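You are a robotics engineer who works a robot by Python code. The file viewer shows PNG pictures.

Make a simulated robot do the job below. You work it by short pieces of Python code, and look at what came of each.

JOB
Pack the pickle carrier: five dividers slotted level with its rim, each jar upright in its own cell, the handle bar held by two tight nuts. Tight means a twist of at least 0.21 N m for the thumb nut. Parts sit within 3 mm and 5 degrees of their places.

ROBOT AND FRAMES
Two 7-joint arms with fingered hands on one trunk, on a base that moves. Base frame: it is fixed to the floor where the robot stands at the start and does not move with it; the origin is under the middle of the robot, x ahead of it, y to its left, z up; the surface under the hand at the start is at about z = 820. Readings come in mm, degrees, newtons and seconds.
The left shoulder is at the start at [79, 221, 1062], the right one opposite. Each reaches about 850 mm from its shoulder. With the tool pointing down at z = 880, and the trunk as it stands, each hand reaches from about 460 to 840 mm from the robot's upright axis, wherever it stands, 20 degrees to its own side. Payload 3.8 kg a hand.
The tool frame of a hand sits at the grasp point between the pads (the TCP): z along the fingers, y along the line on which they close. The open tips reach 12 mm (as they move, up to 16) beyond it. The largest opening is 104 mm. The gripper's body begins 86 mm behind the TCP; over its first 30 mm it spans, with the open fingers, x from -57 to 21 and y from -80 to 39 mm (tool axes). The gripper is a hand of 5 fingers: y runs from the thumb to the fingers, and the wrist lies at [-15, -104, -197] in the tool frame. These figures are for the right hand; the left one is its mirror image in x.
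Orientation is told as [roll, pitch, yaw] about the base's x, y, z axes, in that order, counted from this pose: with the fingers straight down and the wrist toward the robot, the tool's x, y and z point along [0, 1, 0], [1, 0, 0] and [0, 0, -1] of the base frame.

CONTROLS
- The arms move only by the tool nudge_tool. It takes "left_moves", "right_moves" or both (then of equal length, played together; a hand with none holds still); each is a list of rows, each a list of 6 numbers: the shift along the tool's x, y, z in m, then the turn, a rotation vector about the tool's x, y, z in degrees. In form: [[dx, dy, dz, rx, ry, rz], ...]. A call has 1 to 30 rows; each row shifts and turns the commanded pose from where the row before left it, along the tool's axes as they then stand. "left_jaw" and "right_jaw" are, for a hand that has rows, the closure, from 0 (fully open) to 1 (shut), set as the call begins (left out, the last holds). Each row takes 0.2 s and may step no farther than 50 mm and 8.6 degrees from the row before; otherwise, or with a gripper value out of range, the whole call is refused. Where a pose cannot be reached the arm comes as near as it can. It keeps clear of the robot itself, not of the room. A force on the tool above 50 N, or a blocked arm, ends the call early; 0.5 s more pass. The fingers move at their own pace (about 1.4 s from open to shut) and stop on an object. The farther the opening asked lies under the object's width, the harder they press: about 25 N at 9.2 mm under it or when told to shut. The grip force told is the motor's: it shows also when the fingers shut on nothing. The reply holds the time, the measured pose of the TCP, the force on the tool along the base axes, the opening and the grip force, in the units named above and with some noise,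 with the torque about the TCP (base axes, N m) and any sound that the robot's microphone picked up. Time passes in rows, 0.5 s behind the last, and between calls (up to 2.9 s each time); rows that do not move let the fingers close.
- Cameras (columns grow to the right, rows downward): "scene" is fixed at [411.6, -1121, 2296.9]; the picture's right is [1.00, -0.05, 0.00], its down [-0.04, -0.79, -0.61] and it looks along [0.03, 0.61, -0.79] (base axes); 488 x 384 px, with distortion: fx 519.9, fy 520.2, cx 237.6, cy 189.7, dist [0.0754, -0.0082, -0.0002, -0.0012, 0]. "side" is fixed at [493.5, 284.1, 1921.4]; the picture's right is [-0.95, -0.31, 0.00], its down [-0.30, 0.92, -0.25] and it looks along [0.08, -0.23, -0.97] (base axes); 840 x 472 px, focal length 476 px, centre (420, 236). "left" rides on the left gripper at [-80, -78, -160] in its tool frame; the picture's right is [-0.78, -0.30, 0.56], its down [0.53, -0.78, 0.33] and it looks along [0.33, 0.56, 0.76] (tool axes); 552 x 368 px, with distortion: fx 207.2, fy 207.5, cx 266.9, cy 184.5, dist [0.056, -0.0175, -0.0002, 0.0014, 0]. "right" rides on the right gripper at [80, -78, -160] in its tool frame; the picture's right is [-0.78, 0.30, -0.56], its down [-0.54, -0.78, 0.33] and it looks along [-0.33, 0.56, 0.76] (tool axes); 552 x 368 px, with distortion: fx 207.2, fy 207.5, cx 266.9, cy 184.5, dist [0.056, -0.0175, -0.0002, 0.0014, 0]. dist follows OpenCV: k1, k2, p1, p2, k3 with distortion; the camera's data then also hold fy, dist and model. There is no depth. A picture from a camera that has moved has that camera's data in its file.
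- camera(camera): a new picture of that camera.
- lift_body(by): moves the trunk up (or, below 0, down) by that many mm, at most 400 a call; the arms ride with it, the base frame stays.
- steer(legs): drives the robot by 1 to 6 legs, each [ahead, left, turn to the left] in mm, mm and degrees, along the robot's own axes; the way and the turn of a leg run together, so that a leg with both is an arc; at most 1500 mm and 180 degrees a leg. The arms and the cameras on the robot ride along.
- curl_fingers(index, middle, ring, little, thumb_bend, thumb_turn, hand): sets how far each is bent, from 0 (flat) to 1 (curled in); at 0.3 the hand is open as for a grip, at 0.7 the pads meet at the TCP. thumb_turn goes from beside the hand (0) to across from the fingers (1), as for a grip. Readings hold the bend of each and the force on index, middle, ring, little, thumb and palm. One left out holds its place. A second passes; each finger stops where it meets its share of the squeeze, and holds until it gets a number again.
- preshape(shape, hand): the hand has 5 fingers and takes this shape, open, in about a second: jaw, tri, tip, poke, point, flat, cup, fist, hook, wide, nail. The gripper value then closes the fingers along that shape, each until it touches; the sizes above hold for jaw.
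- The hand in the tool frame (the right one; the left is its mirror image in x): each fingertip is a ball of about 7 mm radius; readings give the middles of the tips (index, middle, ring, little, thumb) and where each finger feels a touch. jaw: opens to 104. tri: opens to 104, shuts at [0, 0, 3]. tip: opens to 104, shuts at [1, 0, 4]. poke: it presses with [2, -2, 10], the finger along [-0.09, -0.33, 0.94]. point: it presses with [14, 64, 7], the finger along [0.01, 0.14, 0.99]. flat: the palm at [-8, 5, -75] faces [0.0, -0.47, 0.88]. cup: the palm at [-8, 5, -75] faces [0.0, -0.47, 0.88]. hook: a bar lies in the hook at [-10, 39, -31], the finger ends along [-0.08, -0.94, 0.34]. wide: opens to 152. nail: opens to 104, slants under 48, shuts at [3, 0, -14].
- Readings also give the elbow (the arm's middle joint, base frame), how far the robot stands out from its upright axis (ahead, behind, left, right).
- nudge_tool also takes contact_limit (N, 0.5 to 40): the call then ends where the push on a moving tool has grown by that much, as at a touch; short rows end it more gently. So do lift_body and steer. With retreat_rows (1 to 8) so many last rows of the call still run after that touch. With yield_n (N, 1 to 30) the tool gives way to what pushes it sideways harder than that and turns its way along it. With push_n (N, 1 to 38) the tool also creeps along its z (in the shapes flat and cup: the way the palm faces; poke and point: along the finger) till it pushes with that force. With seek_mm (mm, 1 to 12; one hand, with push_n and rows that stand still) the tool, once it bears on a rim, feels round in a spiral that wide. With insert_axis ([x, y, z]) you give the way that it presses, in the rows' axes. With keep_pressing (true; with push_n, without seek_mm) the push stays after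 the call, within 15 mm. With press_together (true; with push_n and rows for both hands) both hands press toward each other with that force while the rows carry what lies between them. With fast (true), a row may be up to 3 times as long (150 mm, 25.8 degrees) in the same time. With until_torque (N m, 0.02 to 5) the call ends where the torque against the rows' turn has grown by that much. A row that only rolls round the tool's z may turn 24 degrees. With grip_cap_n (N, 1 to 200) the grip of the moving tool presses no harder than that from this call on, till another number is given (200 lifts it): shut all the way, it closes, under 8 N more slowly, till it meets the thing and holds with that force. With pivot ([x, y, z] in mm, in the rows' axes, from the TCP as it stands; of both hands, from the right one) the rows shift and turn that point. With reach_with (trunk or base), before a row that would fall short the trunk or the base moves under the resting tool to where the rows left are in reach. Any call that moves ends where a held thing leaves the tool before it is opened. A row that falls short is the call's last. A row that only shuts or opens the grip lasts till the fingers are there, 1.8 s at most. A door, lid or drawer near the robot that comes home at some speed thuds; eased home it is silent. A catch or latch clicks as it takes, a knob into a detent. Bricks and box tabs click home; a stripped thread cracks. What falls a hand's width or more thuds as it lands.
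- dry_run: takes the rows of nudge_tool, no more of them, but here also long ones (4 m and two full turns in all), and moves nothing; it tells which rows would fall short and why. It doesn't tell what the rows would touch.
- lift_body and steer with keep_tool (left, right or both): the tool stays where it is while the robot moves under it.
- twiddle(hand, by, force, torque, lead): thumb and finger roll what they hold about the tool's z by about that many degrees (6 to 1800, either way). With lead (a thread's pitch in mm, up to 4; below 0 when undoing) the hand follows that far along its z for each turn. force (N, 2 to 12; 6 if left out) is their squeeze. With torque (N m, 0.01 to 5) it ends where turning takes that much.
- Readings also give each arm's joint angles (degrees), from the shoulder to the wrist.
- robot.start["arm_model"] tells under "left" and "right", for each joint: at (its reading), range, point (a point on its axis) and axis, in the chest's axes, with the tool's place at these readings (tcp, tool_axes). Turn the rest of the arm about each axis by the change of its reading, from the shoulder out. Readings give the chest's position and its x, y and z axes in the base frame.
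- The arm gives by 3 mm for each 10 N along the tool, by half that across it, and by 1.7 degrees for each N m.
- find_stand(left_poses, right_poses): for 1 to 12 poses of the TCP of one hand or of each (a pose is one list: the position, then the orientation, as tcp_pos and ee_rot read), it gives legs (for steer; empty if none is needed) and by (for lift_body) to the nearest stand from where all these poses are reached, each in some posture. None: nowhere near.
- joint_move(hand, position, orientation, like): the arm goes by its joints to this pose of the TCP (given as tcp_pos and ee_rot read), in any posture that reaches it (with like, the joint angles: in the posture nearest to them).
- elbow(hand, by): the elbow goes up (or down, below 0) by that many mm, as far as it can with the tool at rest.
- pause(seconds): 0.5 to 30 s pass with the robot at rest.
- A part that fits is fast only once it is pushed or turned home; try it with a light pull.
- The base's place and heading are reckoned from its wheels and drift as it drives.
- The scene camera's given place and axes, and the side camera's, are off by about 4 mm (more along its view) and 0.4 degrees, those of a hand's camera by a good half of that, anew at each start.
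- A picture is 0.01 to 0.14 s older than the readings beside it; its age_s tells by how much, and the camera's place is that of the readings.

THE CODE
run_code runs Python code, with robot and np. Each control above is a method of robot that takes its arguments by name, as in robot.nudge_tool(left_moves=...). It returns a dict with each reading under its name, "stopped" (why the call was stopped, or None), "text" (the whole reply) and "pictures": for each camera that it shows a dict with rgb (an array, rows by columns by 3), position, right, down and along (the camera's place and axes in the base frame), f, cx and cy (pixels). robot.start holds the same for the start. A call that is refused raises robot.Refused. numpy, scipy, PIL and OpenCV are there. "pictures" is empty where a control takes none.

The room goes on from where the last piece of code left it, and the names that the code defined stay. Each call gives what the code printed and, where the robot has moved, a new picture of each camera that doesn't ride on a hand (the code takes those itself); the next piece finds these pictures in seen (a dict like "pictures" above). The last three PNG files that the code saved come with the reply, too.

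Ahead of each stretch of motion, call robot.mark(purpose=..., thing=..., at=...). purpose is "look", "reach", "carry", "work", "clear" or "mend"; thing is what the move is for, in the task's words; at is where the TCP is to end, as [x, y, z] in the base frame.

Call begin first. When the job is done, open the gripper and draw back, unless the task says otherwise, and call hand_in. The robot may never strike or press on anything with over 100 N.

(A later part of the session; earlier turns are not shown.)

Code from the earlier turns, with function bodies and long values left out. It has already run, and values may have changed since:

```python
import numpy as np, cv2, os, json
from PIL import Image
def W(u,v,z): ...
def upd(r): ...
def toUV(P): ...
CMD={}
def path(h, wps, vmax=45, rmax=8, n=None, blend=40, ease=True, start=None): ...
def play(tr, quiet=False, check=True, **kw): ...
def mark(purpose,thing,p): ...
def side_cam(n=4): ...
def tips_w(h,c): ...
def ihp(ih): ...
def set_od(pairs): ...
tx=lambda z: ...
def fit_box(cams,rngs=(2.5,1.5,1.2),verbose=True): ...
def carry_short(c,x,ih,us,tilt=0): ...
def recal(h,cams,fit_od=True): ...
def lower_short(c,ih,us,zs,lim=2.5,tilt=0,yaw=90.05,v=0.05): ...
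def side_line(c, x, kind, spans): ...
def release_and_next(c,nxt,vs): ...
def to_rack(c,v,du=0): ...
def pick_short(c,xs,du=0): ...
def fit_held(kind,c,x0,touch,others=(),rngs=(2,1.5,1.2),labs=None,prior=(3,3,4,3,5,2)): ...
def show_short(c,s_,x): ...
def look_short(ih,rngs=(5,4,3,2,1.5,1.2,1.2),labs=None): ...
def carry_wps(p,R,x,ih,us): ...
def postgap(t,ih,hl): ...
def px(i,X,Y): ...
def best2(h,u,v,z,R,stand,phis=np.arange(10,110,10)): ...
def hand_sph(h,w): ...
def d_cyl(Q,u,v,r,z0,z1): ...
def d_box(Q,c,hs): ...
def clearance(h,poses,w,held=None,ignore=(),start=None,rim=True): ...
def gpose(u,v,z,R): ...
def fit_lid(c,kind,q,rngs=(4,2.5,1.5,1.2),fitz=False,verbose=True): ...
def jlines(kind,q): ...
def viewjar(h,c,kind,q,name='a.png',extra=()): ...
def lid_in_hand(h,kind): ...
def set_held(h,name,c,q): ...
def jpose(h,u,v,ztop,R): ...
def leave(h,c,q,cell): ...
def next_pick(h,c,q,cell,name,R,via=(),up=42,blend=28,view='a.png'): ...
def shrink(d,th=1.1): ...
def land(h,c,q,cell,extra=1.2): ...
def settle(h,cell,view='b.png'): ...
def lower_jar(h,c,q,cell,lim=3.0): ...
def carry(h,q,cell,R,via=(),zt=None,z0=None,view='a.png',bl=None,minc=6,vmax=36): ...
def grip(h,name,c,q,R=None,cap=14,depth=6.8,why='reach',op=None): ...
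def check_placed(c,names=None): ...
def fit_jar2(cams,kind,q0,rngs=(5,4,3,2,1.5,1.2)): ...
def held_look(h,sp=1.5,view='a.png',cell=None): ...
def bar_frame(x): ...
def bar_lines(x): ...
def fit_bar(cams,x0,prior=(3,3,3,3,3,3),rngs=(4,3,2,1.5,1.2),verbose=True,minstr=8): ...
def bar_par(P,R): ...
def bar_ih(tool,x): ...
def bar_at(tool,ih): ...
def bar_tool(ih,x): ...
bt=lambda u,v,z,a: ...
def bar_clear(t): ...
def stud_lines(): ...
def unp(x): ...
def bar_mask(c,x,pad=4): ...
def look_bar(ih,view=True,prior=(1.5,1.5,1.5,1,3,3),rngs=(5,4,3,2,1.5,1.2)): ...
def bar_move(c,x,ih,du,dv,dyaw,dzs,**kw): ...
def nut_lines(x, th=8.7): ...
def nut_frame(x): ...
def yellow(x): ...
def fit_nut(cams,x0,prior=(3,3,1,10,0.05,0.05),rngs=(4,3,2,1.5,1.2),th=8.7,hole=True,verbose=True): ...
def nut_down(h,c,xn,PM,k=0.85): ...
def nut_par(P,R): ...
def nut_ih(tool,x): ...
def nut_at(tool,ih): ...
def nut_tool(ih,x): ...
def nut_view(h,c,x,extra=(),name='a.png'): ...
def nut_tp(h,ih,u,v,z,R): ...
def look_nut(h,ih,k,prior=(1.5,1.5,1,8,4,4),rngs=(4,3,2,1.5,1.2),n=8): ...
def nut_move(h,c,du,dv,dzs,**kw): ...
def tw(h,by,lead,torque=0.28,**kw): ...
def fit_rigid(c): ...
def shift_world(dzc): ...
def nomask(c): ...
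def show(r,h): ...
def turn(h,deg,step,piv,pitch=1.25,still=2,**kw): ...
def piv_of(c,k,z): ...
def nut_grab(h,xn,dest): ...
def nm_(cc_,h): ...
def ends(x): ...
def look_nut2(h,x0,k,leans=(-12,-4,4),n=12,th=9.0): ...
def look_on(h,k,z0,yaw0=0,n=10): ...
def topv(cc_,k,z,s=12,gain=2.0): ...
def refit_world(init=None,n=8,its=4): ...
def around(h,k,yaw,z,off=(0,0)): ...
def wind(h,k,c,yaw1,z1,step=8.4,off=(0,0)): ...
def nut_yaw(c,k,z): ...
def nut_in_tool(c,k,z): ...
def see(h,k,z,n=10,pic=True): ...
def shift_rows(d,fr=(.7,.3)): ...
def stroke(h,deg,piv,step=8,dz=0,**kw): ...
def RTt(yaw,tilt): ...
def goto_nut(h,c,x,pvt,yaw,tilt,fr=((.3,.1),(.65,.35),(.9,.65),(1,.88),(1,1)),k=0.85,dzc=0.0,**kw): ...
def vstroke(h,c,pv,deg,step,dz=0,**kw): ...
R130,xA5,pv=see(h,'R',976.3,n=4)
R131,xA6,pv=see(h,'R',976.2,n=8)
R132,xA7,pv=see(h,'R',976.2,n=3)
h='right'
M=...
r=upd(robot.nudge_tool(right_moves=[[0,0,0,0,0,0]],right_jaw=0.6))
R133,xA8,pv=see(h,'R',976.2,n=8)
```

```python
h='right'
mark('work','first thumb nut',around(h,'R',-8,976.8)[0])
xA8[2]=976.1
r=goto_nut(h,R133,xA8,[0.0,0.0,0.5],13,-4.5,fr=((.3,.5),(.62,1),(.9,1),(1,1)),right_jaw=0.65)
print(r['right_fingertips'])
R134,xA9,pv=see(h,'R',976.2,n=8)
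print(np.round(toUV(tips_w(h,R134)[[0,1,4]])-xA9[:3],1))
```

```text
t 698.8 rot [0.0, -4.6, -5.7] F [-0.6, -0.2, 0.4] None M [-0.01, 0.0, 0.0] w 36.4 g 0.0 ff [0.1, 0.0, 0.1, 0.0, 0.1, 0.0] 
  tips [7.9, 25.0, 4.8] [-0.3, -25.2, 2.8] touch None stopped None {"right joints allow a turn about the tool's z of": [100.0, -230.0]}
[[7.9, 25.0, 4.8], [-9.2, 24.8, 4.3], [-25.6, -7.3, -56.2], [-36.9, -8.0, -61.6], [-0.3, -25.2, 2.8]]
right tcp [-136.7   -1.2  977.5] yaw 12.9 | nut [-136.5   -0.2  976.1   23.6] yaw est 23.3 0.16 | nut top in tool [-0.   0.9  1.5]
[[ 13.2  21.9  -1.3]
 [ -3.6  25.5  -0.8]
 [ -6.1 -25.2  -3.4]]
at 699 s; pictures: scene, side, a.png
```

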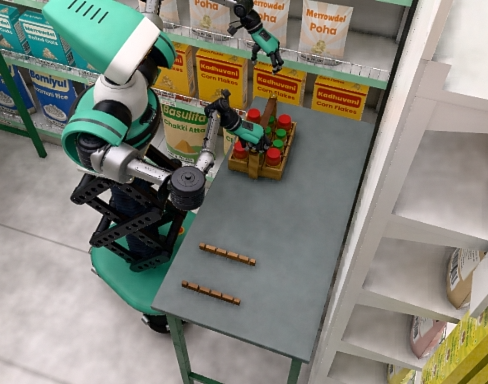

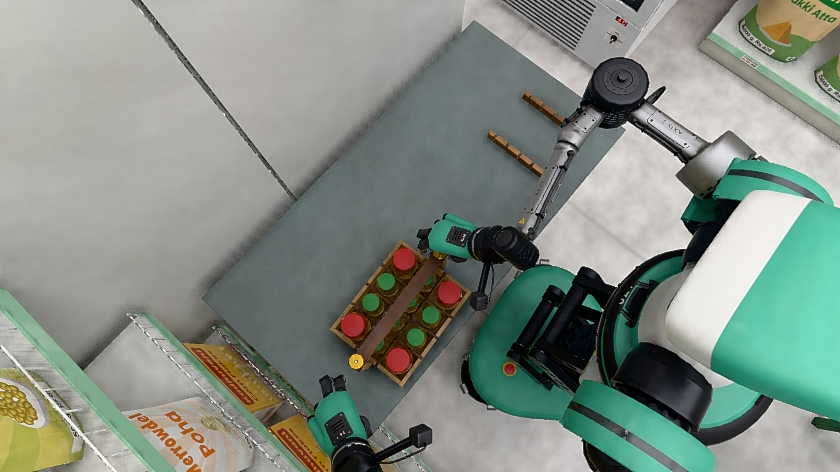

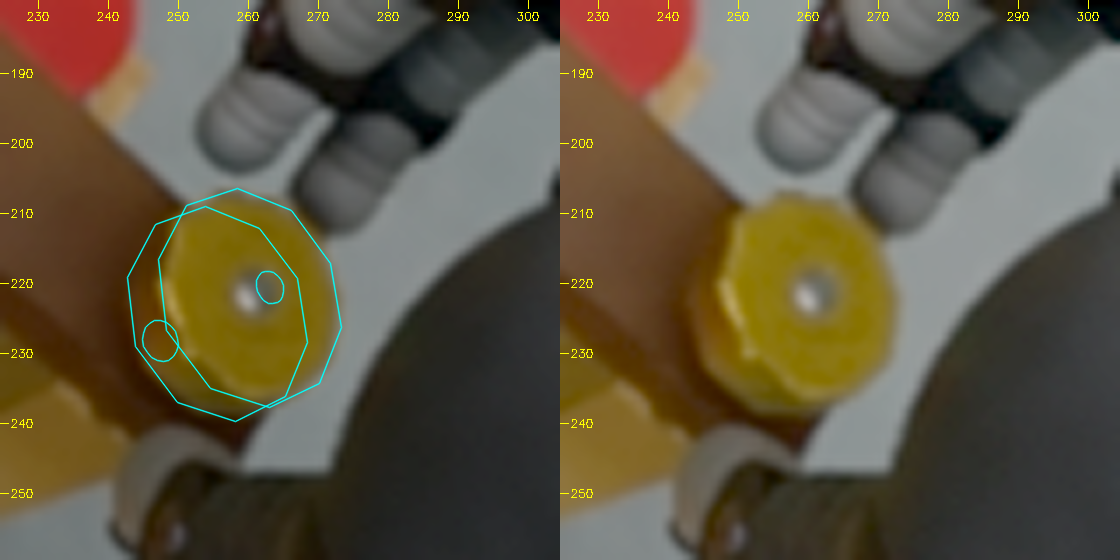

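```python
h='right'
r=upd(robot.nudge_tool(right_moves=shift_rows([0.0,0.6,0.5])))
r=upd(robot.nudge_tool(right_moves=[[0,0,0,0,0,0]]*3,right_jaw=1.0,grip_cap_n=23)); show(r,h); print(r['right_fingertips'],r['right_tcp_pos'])
R135,xA10,pv=see(h,'R',976.2,n=3)
d=toUV(tips_w(h,R135)[[0,1,4]])-xA10[:3]; print(np.round(d,1))
t=r['right_touch']; ok=all(t[i] is not None and t[i][2]<6.5 for i in(0,1,4)) and d[:,2].max()<-1.5 and abs(pv[0])<1.8
print('ok',ok)
if ok:
    r=vstroke(h,R135,pv,28,2,dz=0,until_torque=0.33,contact_limit=8); rT2=r
    r=upd(robot.nudge_tool(right_moves=[[0,0,0,0,0,0]],right_jaw=0.6)); show(r,h)
    R136,xA11,pv=see(h,'R',976.2,n=8); print(fit_rigid(side_cam(4)))
    Image.fromarray(np.hstack([topv(cc_,'R',976.2,gain=1.7) for cc_ in(R133,R134,R136)])).save('b.png')
```

```text
t 701.5 rot [0.1, -4.5, -5.8] F [0.2, 0.0, -0.5] [0.08, 0.42, 0.06] M [0.0, 0.01, 0.03] w 19.9 g 16.3 ff [6.7, 8.5, 0.0, 0.0, 14.7, 0.0] 
  tips [8.5, 16.2, 4.2] [0.8, -18.3, 3.2] touch [[6.7, 11.3, 2.9], [-7.7, 10.6, 3.7], None, None, [-0.6, -14.6, 3.2]] stopped None {"right joints allow a turn about the tool's z of": [100.0, -230.0]}
[[8.5, 16.2, 4.2], [-8.7, 15.7, 4.0], [-25.3, -6.7, -63.5], [-36.5, -6.6, -69.9], [0.8, -18.3, 3.2]] [520.7, 75.2, 977.2]
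right tcp [-136.3   -0.6  976.8] yaw 13.1 | nut [-136.5   -0.1  976.     2.3] yaw est 4.0 0.05 | nut top in tool [-0.2  0.4  0.9]
[[ 12.2  13.6  -2. ]
 [ -4.7  17.   -1.9]
 [ -3.2 -18.2  -3.9]]
ok True
t 706.5 rot [0.1, -4.5, -31.6] F [2.0, 4.0, 0.2] None M [0.02, -0.07, 0.37] w 18.0 g 23.1 ff [9.5, 14.9, 0.0, 0.1, 21.0, 0.1] 
  tips [8.3, 14.3, 4.1] [0.4, -19.1, 2.0] touch [[4.9, 10.7, 3.7], [-11.9, 13.8, 8.7], None, None, [1.2, -13.7, 3.5]] stopped stopped in row 14 (right hand): the torque grew by the amount asked; the commanded pose is now the measured one {"right joints allow a turn about the tool's z of": [80.0, -250.0], 'stopped in row 14 (right hand)': 'the torque grew by the amount asked; the commanded pose is now the measured one'}
[[8.3, 14.3, 4.1], [-11.2, 16.8, 3.7]]
t 709.1 rot [0.2, -4.5, -31.0] F [-0.2, 0.1, 0.2] [-0.32, -0.01, 0.4] M [0.03, -0.02, 0.02] w 42.5 g 0.0 ff [0.0, 0.0, 0.0, 0.1, 0.0, 0.1] 
  tips [9.4, 26.6, 3.9] [0.0, -29.0, 2.8] touch None stopped None {"right joints allow a turn about the tool's z of": [80.0, -250.0]}
right tcp [-132.5    1.   976.5] yaw -12.2 | nut [-136.6   -0.2  976.2   -1.8] yaw est 1.1 0.16 | nut top in tool [-4.3 -0.4  0.2]
(array([-0.03922694, -0.03905795, -0.03990458]), 284)
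at 709 s; pictures: scene, side, a.png, b.png
```

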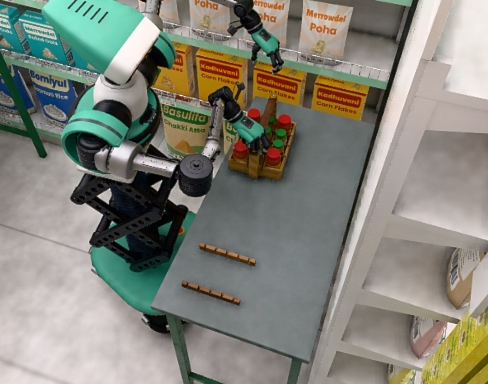

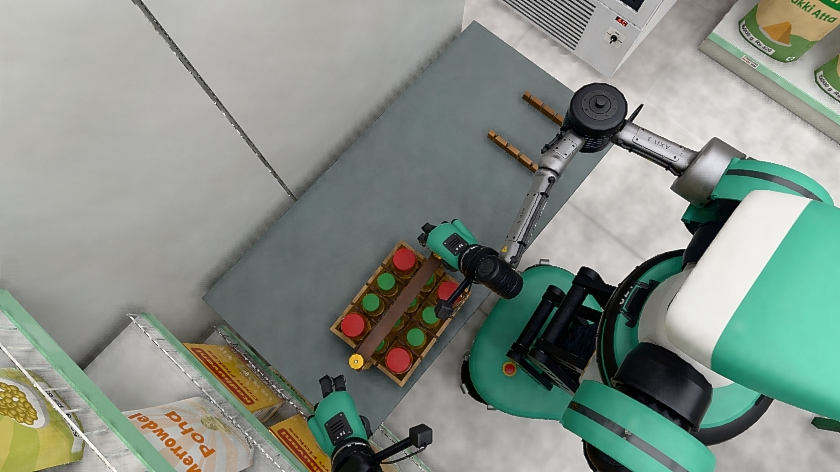

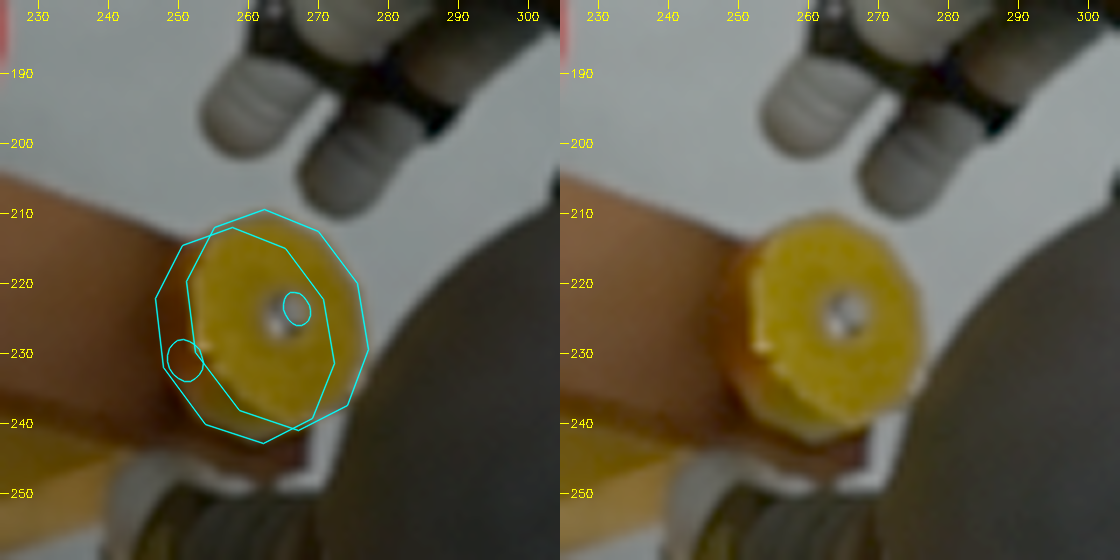

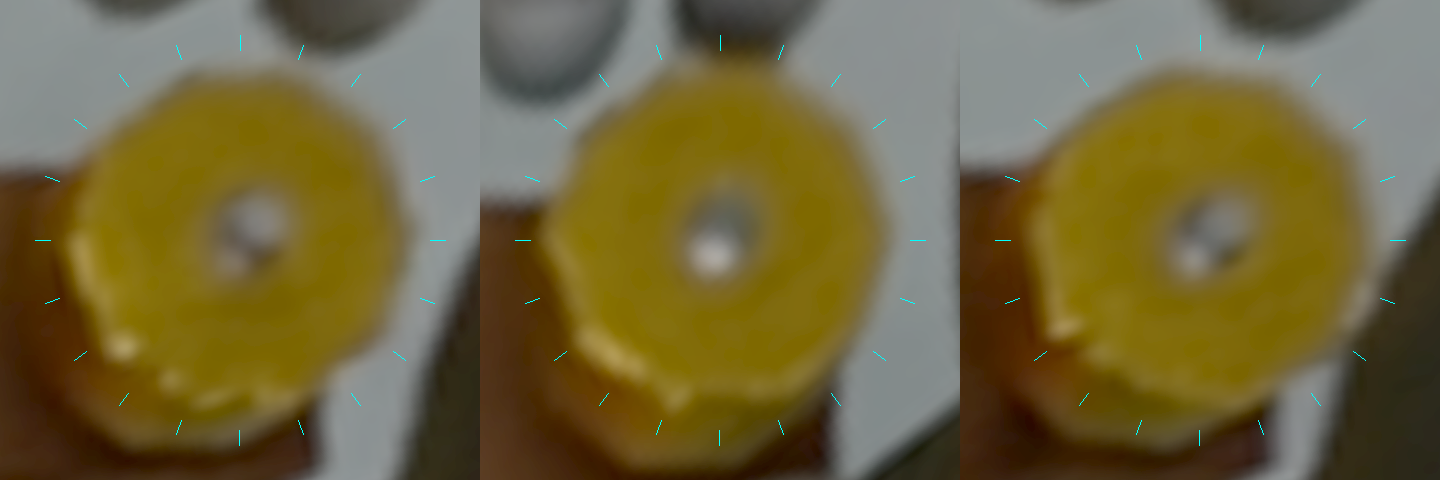

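```python
h='right'
CMD[h]=list(R136['tool']); p0,R0=CMD[h]; R1=RTt(8,-2.5); p1=W(-136.5,-0.1,995.5)-R1@np.array([0.5,-0.3,0])
mark('reach','first thumb nut',p1-[0,0,19.5])
r=play({h:path(h,[(p1,R1)],vmax=7,rmax=7)},quiet=True); show(r,h)
r=upd(robot.preshape(shape='tip',hand=h))
R137,xA12,pv=see(h,'R',976.2,n=4,pic=False)
xA12[2]=976.1
r=goto_nut(h,R137,xA12,[0.6,-0.5,-0.3],8,-2.5,dzc=0.0,right_jaw=0.66)
R138,xA13,pv=see(h,'R',976.2,n=8)
print(np.round(toUV(tips_w(h,R138)[[0,4]])-xA13[:3],1))
Image.fromarray(np.hstack([topv(cc_,'R',976.2,gain=1.7) for cc_ in(R134,R137,R138)])).save('b.png')
```

```text
t 710.5 rot [-0.2, -2.5, -12.3] F [-0.2, -0.8, -0.6] None M [0.04, 0.0, 0.04] w 42.5 g 0.0 ff [0.0, 0.1, 0.0, 0.1, 0.1, 0.1] 
  tips [9.4, 26.6, 3.9] [0.0, -29.0, 2.8] touch None stopped None {"right joints allow a turn about the tool's z of": [100.0, -230.0]}
right tcp [-139.6    0.5  995.5] yaw 6.5 | nut [-136.6   -0.1  975.8   26.8] yaw est 25.7 0.05 | nut top in tool [ 3.1 -1.2 19.6]
t 713.0 rot [0.1, -1.9, -10.7] F [0.0, 0.1, 0.3] None M [0.02, -0.01, -0.03] w 35.7 g 0.1 ff [0.0, 0.0, 0.0, 0.0, 0.0, 0.1] 
  tips [-0.1, 25.8, 3.6] [0.2, -24.8, 3.4] touch None stopped None {"right joints allow a turn about the tool's z of": [100.0, -230.0]}
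right tcp [-136.1   -0.8  975.2] yaw 8.2 | nut [-136.4    0.   976.1   28.1] yaw est 27.2 0.11 | nut top in tool [-0.3  0.8 -0.9]
[[  3.8  24.9  -3.7]
 [ -3.1 -25.2  -5.2]]
at 713 s; pictures: scene, side, a.png, b.png
```

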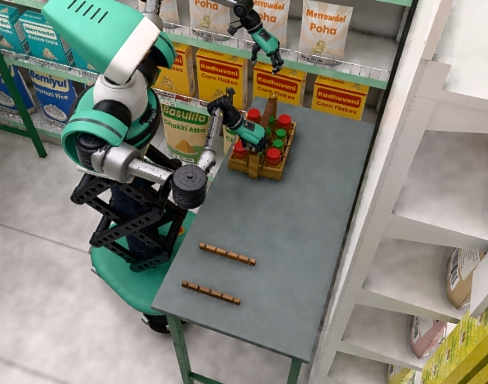

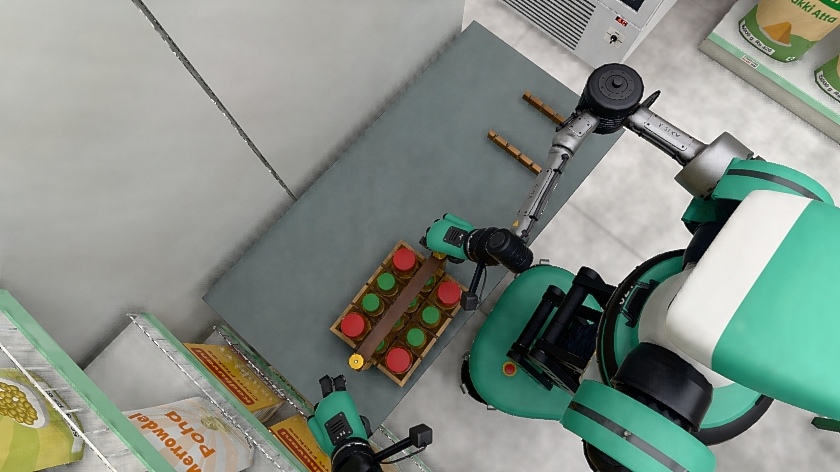

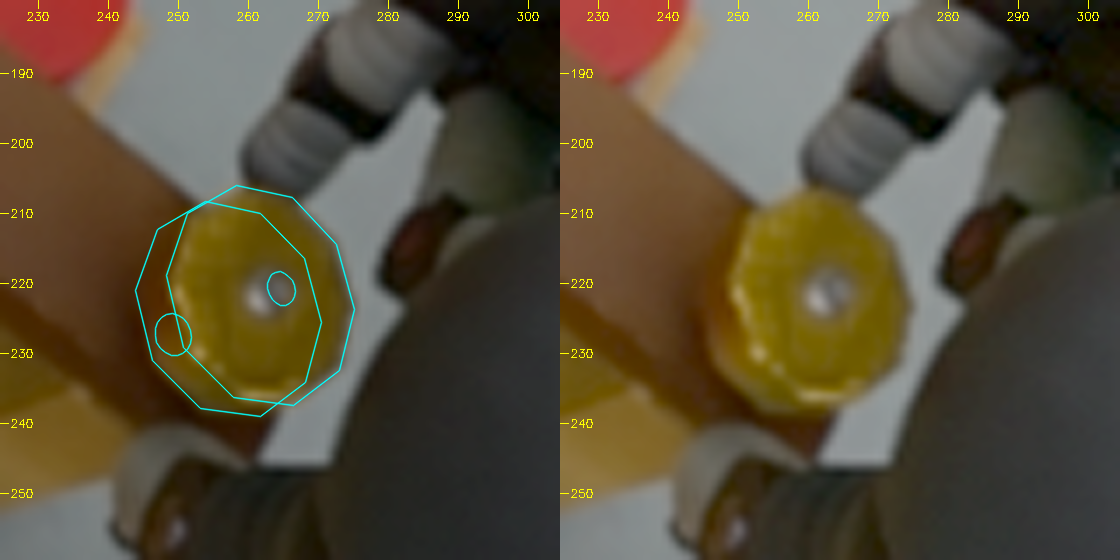

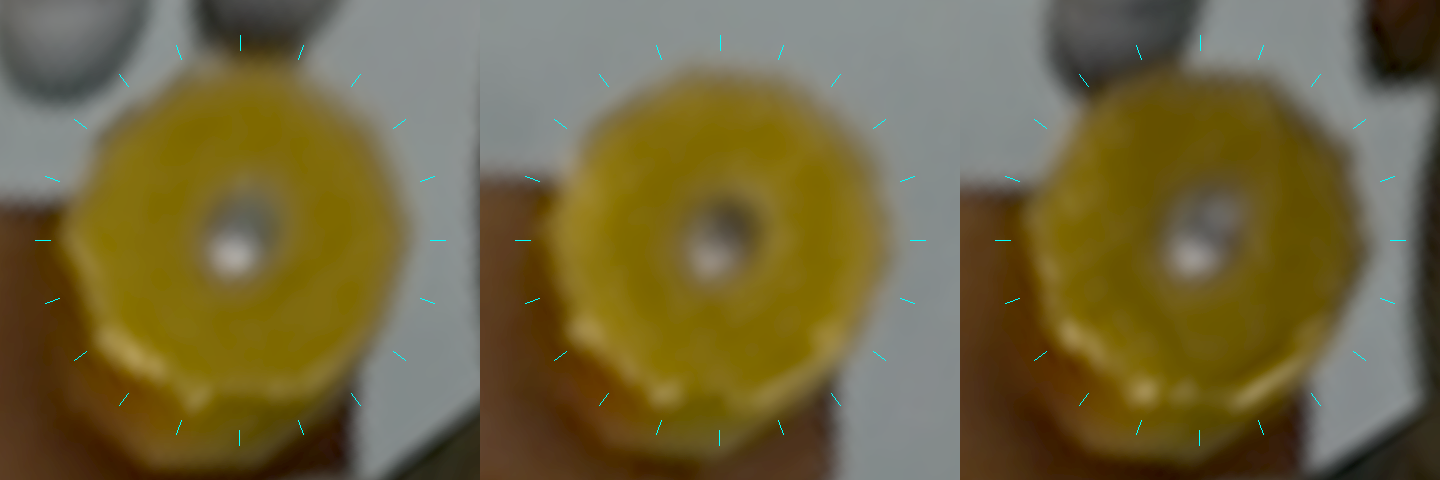

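```python
h='right'
mark('work','first thumb nut',around(h,'R',-15,976)[0])
ax=R138['tool'][1].T@np.array([0,0,-1.])
r=upd(robot.nudge_tool(right_moves=[[-0.0004,0.0006,-0.0004,*(float(v) for v in ax*3.5)],[-0.0002,0.0003,-0.0002,*(float(v) for v in ax*2)]],right_jaw=0.68))
r=upd(robot.nudge_tool(right_moves=[[0,0,0,0,0,0]]*3,right_jaw=1.0,grip_cap_n=17)); show(r,h); print(r['right_tcp_pos'])
R139,xA14,pv=see(h,'R',976.2,n=3)
d=toUV(tips_w(h,R139)[[0,4]])-xA14[:3]; print(np.round(d,1))
```

```text
t 715.7 rot [-0.1, -1.7, -16.6] F [-1.5, -1.3, -0.4] [-0.59, -0.87, 0.34] M [-0.01, 0.01, -0.14] w 21.7 g 17.1 ff [16.0, 0.1, 0.0, 0.0, 16.1, 0.1] 
  tips [3.4, 17.4, 4.3] [1.5, -19.1, 2.4] touch [[2.9, 12.9, 3.8], None, None, None, [1.3, -15.1, 3.0]] stopped None {"right joints allow a turn about the tool's z of": [100.0, -230.0]}
[520.4, 71.3, 976.0]
right tcp [-138.9    0.2  976.3] yaw 2.3 | nut [-136.5   -0.   976.2    4.8] yaw est 7.4 0.08 | nut top in tool [ 2.4 -0.2  0. ]
[[  1.7  17.6  -3.7]
 [ -1.7 -18.8  -3. ]]
at 716 s; pictures: scene, side, a.png
```

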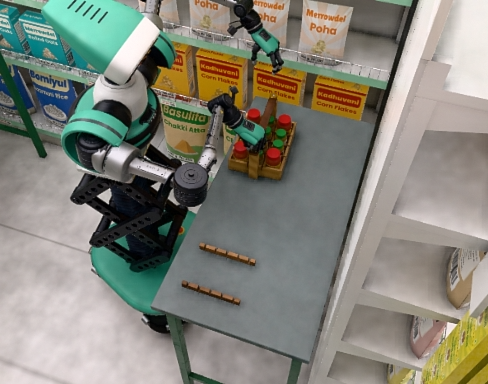

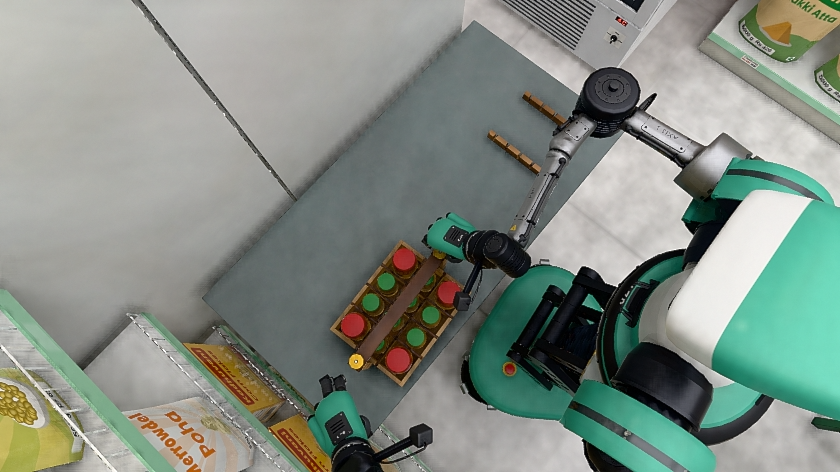

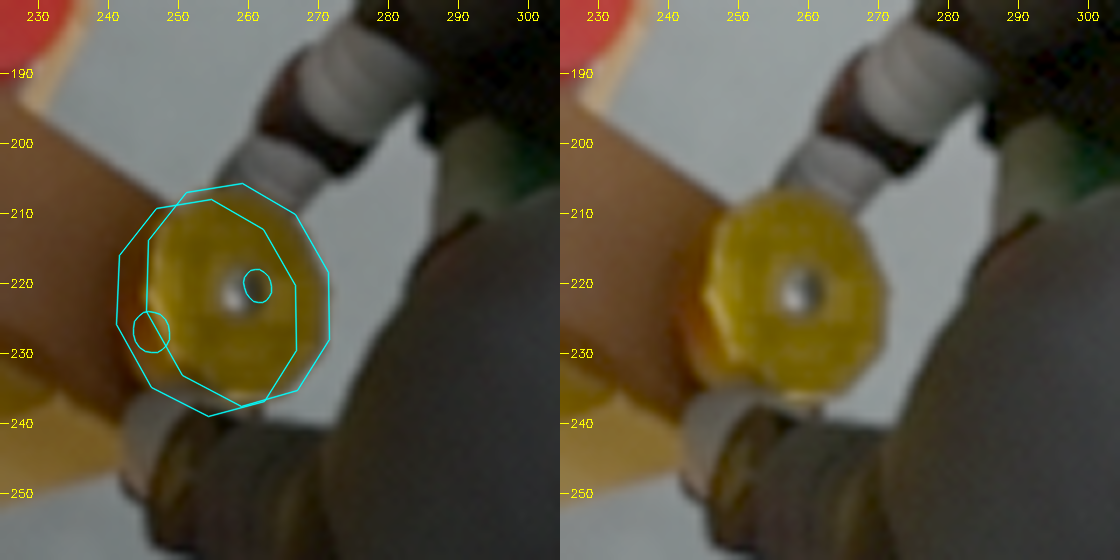

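```python
h='right'
def tighten(h,c,pv,first,goal=0.28):
    log=[]
    r=vstroke(h,c,pv,first,2.5,until_torque=0.36,contact_limit=6); M=r[h+'_moment'][2]; log.append(r)
    if r['stopped'] is None and M<goal-0.03:
        r=vstroke(h,c,pv,16,2,until_torque=max(0.05,goal-M),contact_limit=5); log.append(r)
    r=upd(robot.nudge_tool(**{h+'_moves':[[0,0,0,0,0,0]],h+'_jaw':0.6})); show(r,h)
    return log
lg=tighten(h,R139,pv,10)
R140,xA15,pv=see(h,'R',976.2,n=8); print(fit_rigid(side_cam(4)))
Image.fromarray(np.hstack([topv(cc_,'R',976.2,gain=1.7) for cc_ in(R138,R139,R140)])).save('b.png')
```

```text
t 716.8 rot [0.2, -1.9, -26.1] F [0.3, -2.2, -0.2] None M [-0.02, 0.03, -0.04] w 21.7 g 16.7 ff [15.1, 0.1, 0.1, 0.0, 14.8, 0.0] 
  tips [3.4, 17.4, 4.3] [-0.5, -19.0, 2.9] touch [[2.8, 12.7, 3.3], None, None, None, [-2.2, -14.1, 2.2]] stopped None {"right joints allow a turn about the tool's z of": [90.0, -240.0]}
[[3.4, 17.4, 4.3], [-8.8, -2.8, -59.6]]
t 719.8 rot [0.3, -1.9, -41.6] F [0.7, -1.2, -0.2] None M [-0.01, 0.01, 0.24] w 21.1 g 17.4 ff [17.8, 0.2, 0.0, 0.0, 16.7, 0.0] 
  tips [2.2, 17.2, 3.4] [0.3, -19.2, 3.2] touch [[2.6, 13.3, 4.1], None, None, None, [0.5, -14.6, 3.0]] stopped None {"right joints allow a turn about the tool's z of": [70.0, -260.0]}
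[[2.2, 17.2, 3.4], [-8.8, -2.8, -59.6]]
t 721.5 rot [0.2, -2.0, -42.2] F [-0.6, 0.0, 0.6] [0.04, -0.43, -0.35] M [-0.01, 0.04, 0.01] w 40.5 g 0.1 ff [0.0, 0.0, 0.0, 0.0, 0.1, 0.0] 
  tips [-0.2, 28.1, 4.2] [0.1, -28.6, 3.0] touch None stopped None {"right joints allow a turn about the tool's z of": [70.0, -260.0]}
right tcp [-137.4   -0.2  976.8] yaw -23.2 | nut [-136.7   -0.1  976.1   30.7] yaw est 31.7 0.17 | nut top in tool [ 0.7 -0.3  0.7]
(array([-0.01103651,  0.00278921, -0.02017839]), 287)
at 722 s; pictures: scene, side, a.png, b.png
```

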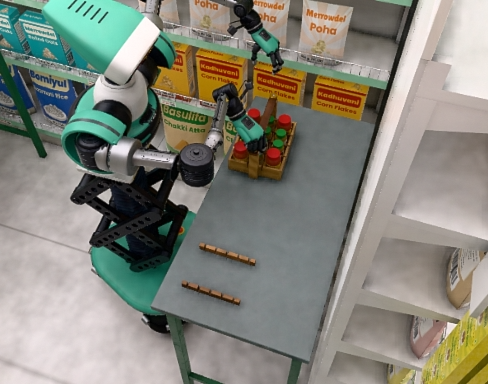

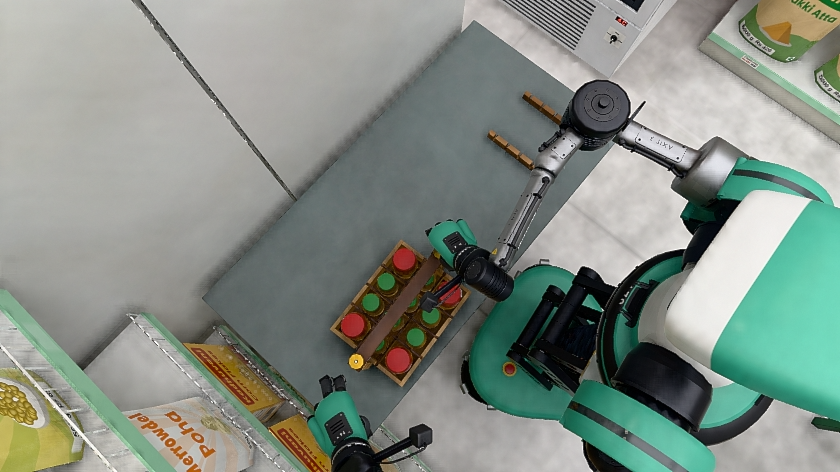

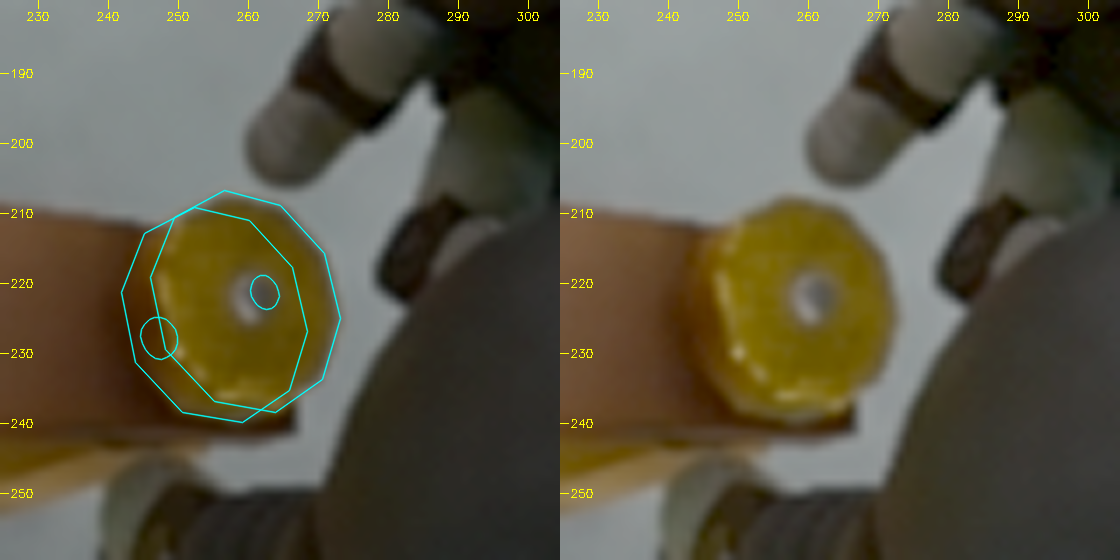

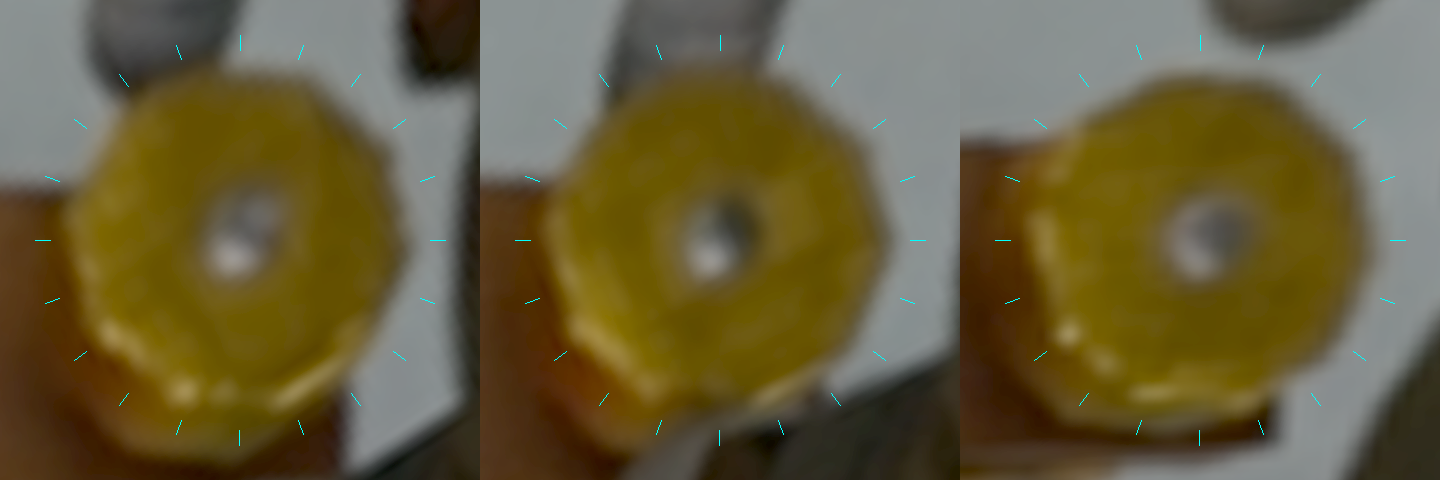

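```python
h='right'
mark('work','first thumb nut',around(h,'R',-22,976.5)[0])
xA15[2]=976.1
r=goto_nut(h,R140,xA15,[1.2,-0.5,0.1],-5,-3.0,fr=((.38,.5),(.76,1),(1,1)),right_jaw=0.66)
R141,xA16,pv=see(h,'R',976.2,n=6)
d=toUV(tips_w(h,R141)[[0,4]])-xA16[:3]; print(np.round(d,1))
```

```text
t 722.7 rot [0.0, -3.0, -24.2] F [-0.1, -0.3, -0.2] None M [0.0, 0.01, 0.04] w 36.2 g 0.0 ff [0.0, 0.0, 0.0, 0.1, 0.0, 0.0] 
  tips [0.5, 25.3, 3.9] [-0.3, -25.7, 3.7] touch None stopped None {"right joints allow a turn about the tool's z of": [90.0, -240.0]}
right tcp [-137.7    0.1  975.8] yaw -5.3 | nut [-136.5   -0.1  976.4    7.6] yaw est 8.7 0.08 | nut top in tool [ 1.2 -0.2 -0.6]
[[ -3.1  25.6  -3.1]
 [  0.8 -25.2  -5.6]]
at 723 s; pictures: scene, side, a.png
```

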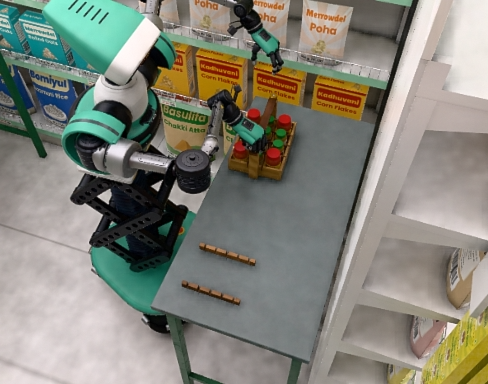

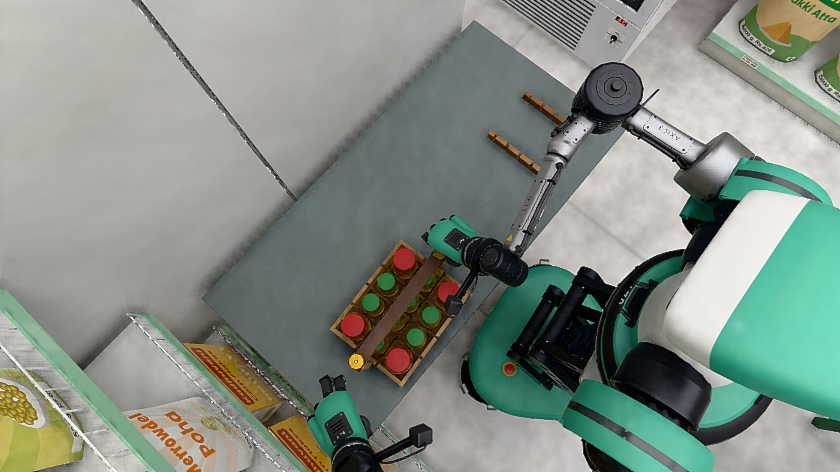

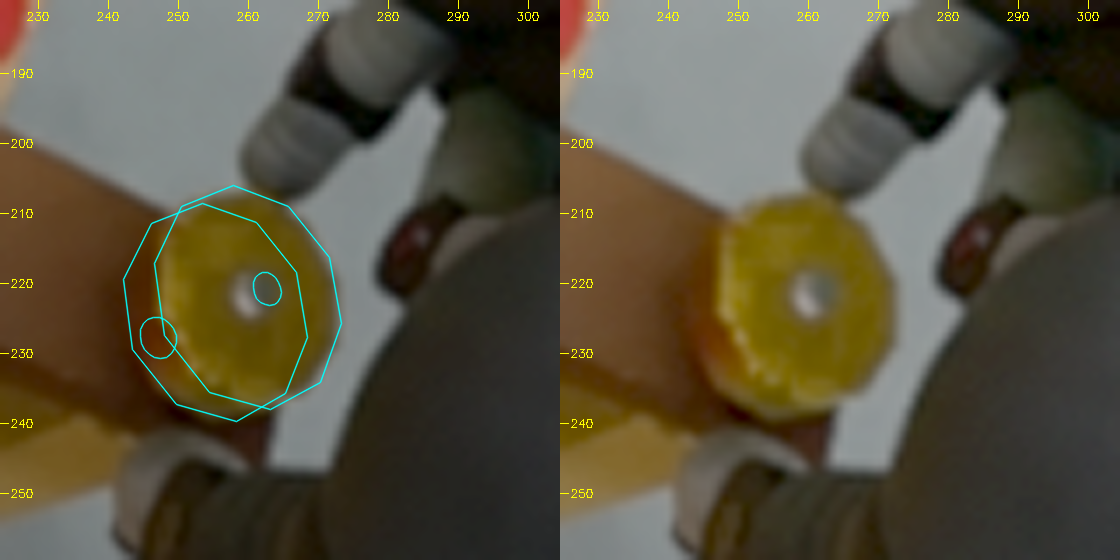

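```python
h='right'
def final_turn(h,c,pv,maxdeg=19,goal=0.29):
    r=upd(robot.nudge_tool(**{h+'_moves':[[0,0,-0.0003,0,0,0]]+[[0,0,0,0,0,0]]*3,h+'_jaw':1.0},grip_cap_n=25)); show(r,h)
    t=r[h+'_touch']; M=r[h+'_moment'][2]
    if not(t[0] is not None and t[4] is not None and t[0][2]<6.5 and t[4][2]<6.5 and 17<r[h+'_grip_width']<27): print('not clean'); return r
    r=vstroke(h,c,pv,maxdeg,1.5,until_torque=float(np.clip(goal-M,0.2,0.38)),contact_limit=6); rT=r
    r=upd(robot.nudge_tool(**{h+'_moves':[[0,0,0,0,0,0]],h+'_jaw':0.6})); show(r,h); return rT
rT3=final_turn(h,R141,pv+[0.5,0,0])
R142,xA17,pv=see(h,'R',976.2,n=8); print(fit_rigid(side_cam(4)))
Image.fromarray(np.hstack([topv(cc_,'R',976.2,gain=1.7) for cc_ in(R140,R141,R142)])).save('b.png')
```

```text
t 724.4 rot [0.0, -2.9, -24.4] F [-1.5, -0.2, 0.6] [-1.01, -0.24, -0.14] M [0.0, 0.03, -0.1] w 19.2 g 25.0 ff [22.9, 0.0, 0.0, 0.0, 23.9, 0.1] 
  tips [0.0, 16.8, 4.4] [-0.3, -17.4, 3.8] touch [[0.8, 13.2, 4.3], None, None, None, [-0.1, -13.8, 2.9]] stopped None {"right joints allow a turn about the tool's z of": [90.0, -240.0]}
t 727.4 rot [-0.2, -3.0, -43.0] F [2.2, 0.0, -0.1] None M [0.01, -0.03, 0.19] w 18.8 g 25.1 ff [25.8, 0.0, 0.0, 0.0, 24.1, 0.0] 
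  tips [1.4, 16.6, 4.1] [-3.9, -18.6, 2.6] touch [[1.3, 13.0, 3.8], None, None, None, [-2.4, -13.2, 2.8]] stopped None {"right joints allow a turn about the tool's z of": [70.0, -260.0]}
[[1.4, 16.6, 4.1], [-8.1, -2.5, -57.1]]
t 728.9 rot [-0.1, -2.9, -43.2] F [-0.2, 0.7, 0.0] [0.88, 0.09, -0.41] M [0.0, 0.02, -0.05] w 42.5 g 0.1 ff [0.0, 0.1, 0.0, 0.0, 0.1, 0.0] 
  tips [0.3, 28.1, 3.6] [-0.5, -28.8, 3.1] touch None stopped None {"right joints allow a turn about the tool's z of": [70.0, -260.0]}
right tcp [-137.8   -0.9  976.4] yaw -24.4 | nut [-136.7   -0.2  976.1   31.2] yaw est 31.6 0.16 | nut top in tool [1.3 0.2 0.3]
(array([-0.07954998, -0.01541989, -0.01929042]), 285)
at 729 s; pictures: scene, side, a.png, b.png
```

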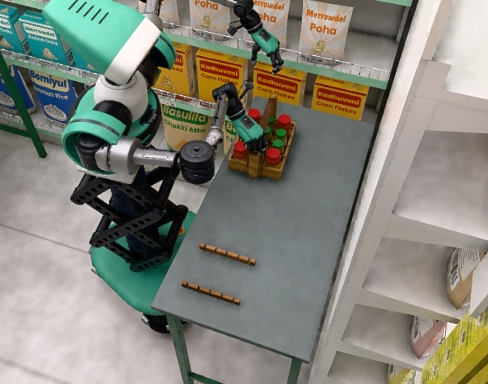

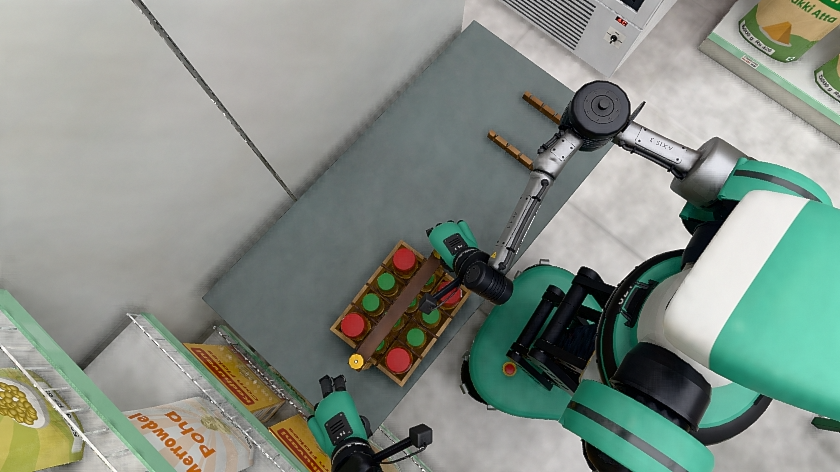

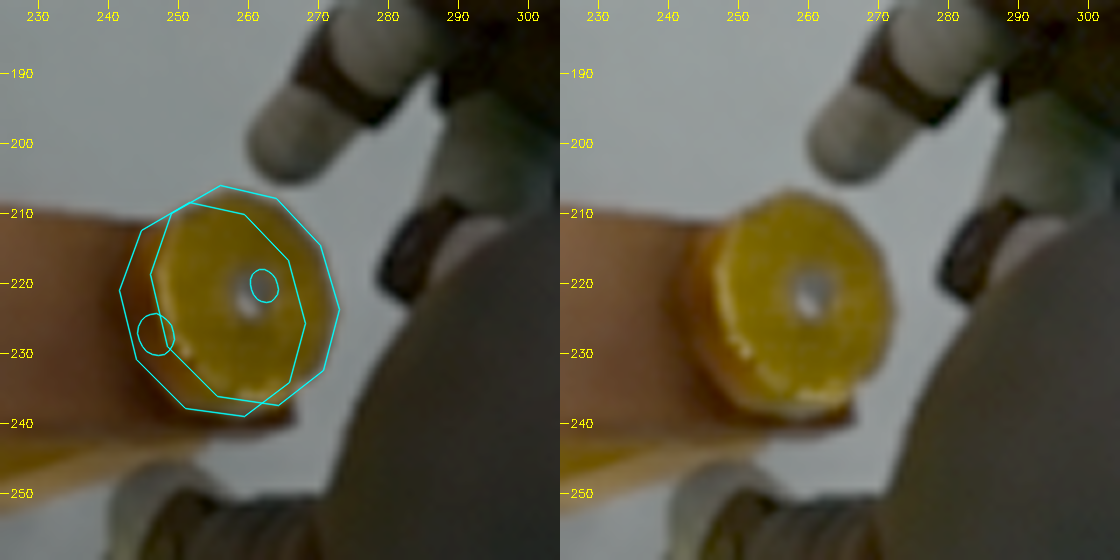

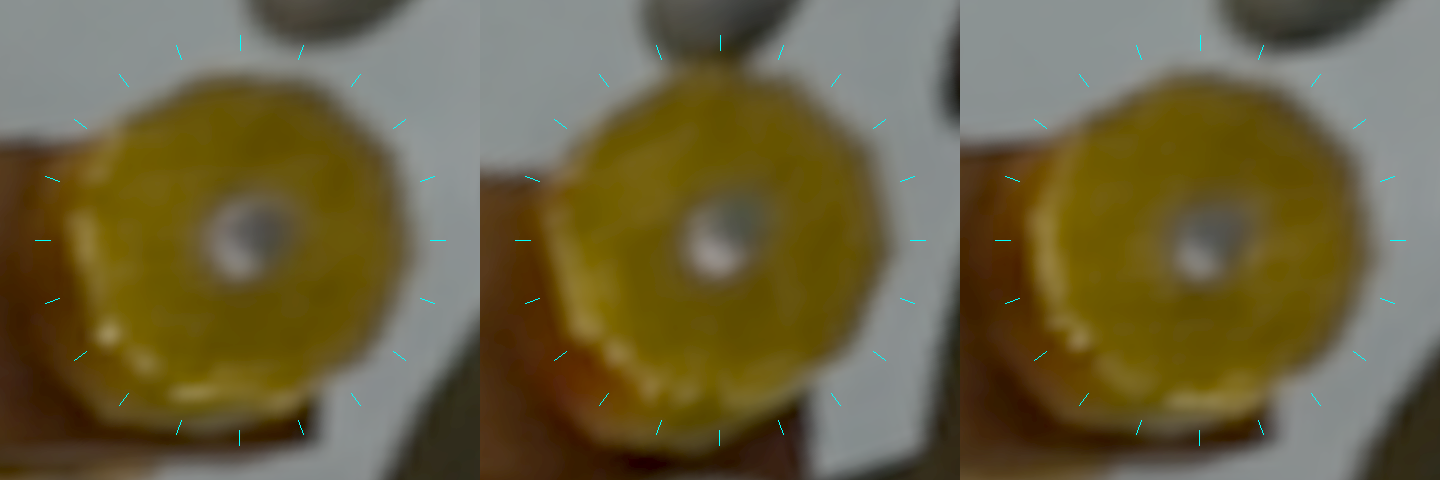

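```python
h='right'
mark('work','first thumb nut',around(h,'R',-26,976.3)[0])
xA17[2]=976.1
r=goto_nut(h,R142,xA17,[1.4,-0.5,-0.1],2,-3.0,fr=((.3,.5),(.6,1),(.88,1),(1,1)),right_jaw=0.66)
R143,xA18,pv=see(h,'R',976.2,n=4)
d=toUV(tips_w(h,R143)[[0,4]])-xA18[:3]; print(np.round(d,1))
def final_turn(h,c,pv,first=20,goal=0.30,cap=22):
    r=upd(robot.nudge_tool(**{h+'_moves':[[0,0,0,0,0,0]]*3,h+'_jaw':1.0},grip_cap_n=cap)); show(r,h)
    t=r[h+'_touch']; M=r[h+'_moment'][2]; log=[]
    if not(t[0] is not None and t[4] is not None and t[0][2]<6.5 and t[4][2]<6.5 and 17<r[h+'_grip_width']<27): print('not clean'); return log
    r=vstroke(h,c,pv,first,2.5,until_torque=float(np.clip(goal-M,0.25,0.42)),contact_limit=6); log.append(r); M=r[h+'_moment'][2]
    for leg in(10,5):
        if M>=goal-0.03 or np.linalg.norm(r[h+'_wrist_force'])>5.5 or r[h+'_grip_width']<16: break
        r=vstroke(h,c,pv,float(min(leg,(goal+0.02-M)/0.015)),1.7,until_torque=float(max(0.08,goal+0.02-M)),contact_limit=5); log.append(r); M=r[h+'_moment'][2]
    r=upd(robot.nudge_tool(**{h+'_moves':[[0,0,0,0,0,0]],h+'_jaw':0.6})); show(r,h); return log
if -0.8<pv[0]<3 and abs(pv[1]+0.4)<1.6 and -4.3<d[0,2]<-2 and -6<d[1,2]<-2.8:
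    lg=final_turn(h,R143,[1.8,-0.4,pv[2]])
    R144,xA19,pv=see(h,'R',976.2,n=8); print(fit_rigid(side_cam(4)))
    Image.fromarray(np.hstack([topv(cc_,'R',976.2,gain=1.7) for cc_ in(R142,R143,R144)])).save('b.png')
```

```text
t 730.3 rot [-0.4, -3.0, -16.7] F [0.2, -0.5, -0.1] None M [-0.02, 0.01, -0.02] w 35.7 g 0.1 ff [0.0, 0.1, 0.0, 0.0, 0.0, 0.0] 
  tips [-0.3, 25.2, 4.1] [0.2, -25.8, 2.6] touch None stopped None {"right joints allow a turn about the tool's z of": [90.0, -240.0]}
right tcp [-138.1    0.4  976.1] yaw 2.2 | nut [-136.5   -0.1  976.1   24.2] yaw est 20.7 0.06 | nut top in tool [ 1.6 -0.4 -0. ]
[[ -0.9  25.8  -2.7]
 [ -2.4 -25.2  -4. ]]
t 731.8 rot [-0.4, -3.1, -16.8] F [-0.8, -1.5, -0.1] [-0.31, -0.46, -0.35] M [0.03, 0.01, -0.01] w 22.7 g 15.0 ff [12.9, 0.1, 0.0, 0.0, 12.9, 0.0] 
  tips [-0.7, 15.8, 3.4] [-0.6, -20.4, 2.6] touch [[1.1, 12.6, 4.5], None, None, None, [0.6, -15.1, 2.7]] stopped None {"right joints allow a turn about the tool's z of": [90.0, -240.0]}
t 734.1 rot [-0.3, -2.7, -34.1] F [0.8, 1.0, -0.3] None M [0.03, -0.01, 0.18] w 19.1 g 22.1 ff [21.4, 0.0, 0.1, 0.0, 21.0, 0.1] 
  tips [-0.7, 15.8, 3.4] [-1.4, -19.6, 2.9] touch [[0.1, 12.0, 3.5], None, None, None, [-2.4, -15.2, 3.0]] stopped stopped in row 8 (right hand): the force on the tool changed by as much as was asked; the commanded pose now lies on the row's line, as far along as the tool got {"right joints allow a turn about the tool's z of": [80.0, -250.0], 'stopped in row 8 (right hand)': "the force on the tool changed by as much as was asked; the commanded pose now lies on the row's line, as far along as the tool got"}
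[[-0.7, 15.8, 3.4], [-9.0, -1.7, -59.3]]
t 735.9 rot [-0.4, -2.8, -43.1] F [-0.4, -0.5, -0.1] None M [-0.02, -0.02, 0.18] w 20.5 g 22.0 ff [21.5, 0.0, 0.0, 0.0, 21.7, 0.0] 
  tips [2.9, 15.7, 4.6] [-2.2, -19.3, 1.9] touch [[2.3, 12.1, 3.4], None, None, None, [-1.4, -14.4, 2.7]] stopped None {"right joints allow a turn about the tool's z of": [70.0, -260.0]}
[[2.9, 15.7, 4.6], [-9.0, -1.7, -59.3]]
t 737.1 rot [-0.7, -3.0, -45.6] F [-3.8, -2.4, 0.4] None M [-0.1, -0.11, 0.22] w 18.4 g 22.0 ff [18.4, 0.1, 0.0, 0.1, 19.6, 0.1] 
  tips [-0.2, 16.1, 4.4] [2.2, -17.9, 2.1] touch [[0.1, 16.4, 9.8], None, None, None, [3.3, -13.0, 2.4]] stopped stopped in row 3 (right hand): the force on the tool changed by as much as was asked; the commanded pose now lies on the row's line, as far along as the tool got {"right joints allow a turn about the tool's z of": [70.0, -260.0], 'stopped in row 3 (right hand)': "the force on the tool changed by as much as was asked; the commanded pose now lies on the row's line, as far along as the tool got"}
[[-0.2, 16.1, 4.4], [-9.0, -1.7, -59.3]]
t 739.3 rot [-0.7, -3.0, -45.6] F [0.0, 0.2, -0.4] [-1.27, -0.85, 0.77] M [-0.01, -0.01, -0.03] w 42.1 g 0.0 ff [0.0, 0.0, 0.0, 0.0, 0.1, 0.0] 
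  tips [0.2, 27.7, 3.8] [0.0, -29.4, 3.5] touch None stopped None {"right joints allow a turn about the tool's z of": [70.0, -260.0]}
right tcp [-141.9   -2.3  975.3] yaw -26.7 | nut [-136.7   -0.2  976.1   28.3] yaw est 30.2 0.19 | nut top in tool [ 5.6 -0.4 -0.8]
(array([-0.01382833, -0.0181326 , -0.02197731]), 278)
at 739 s; pictures: scene, side, a.png, b.png
```

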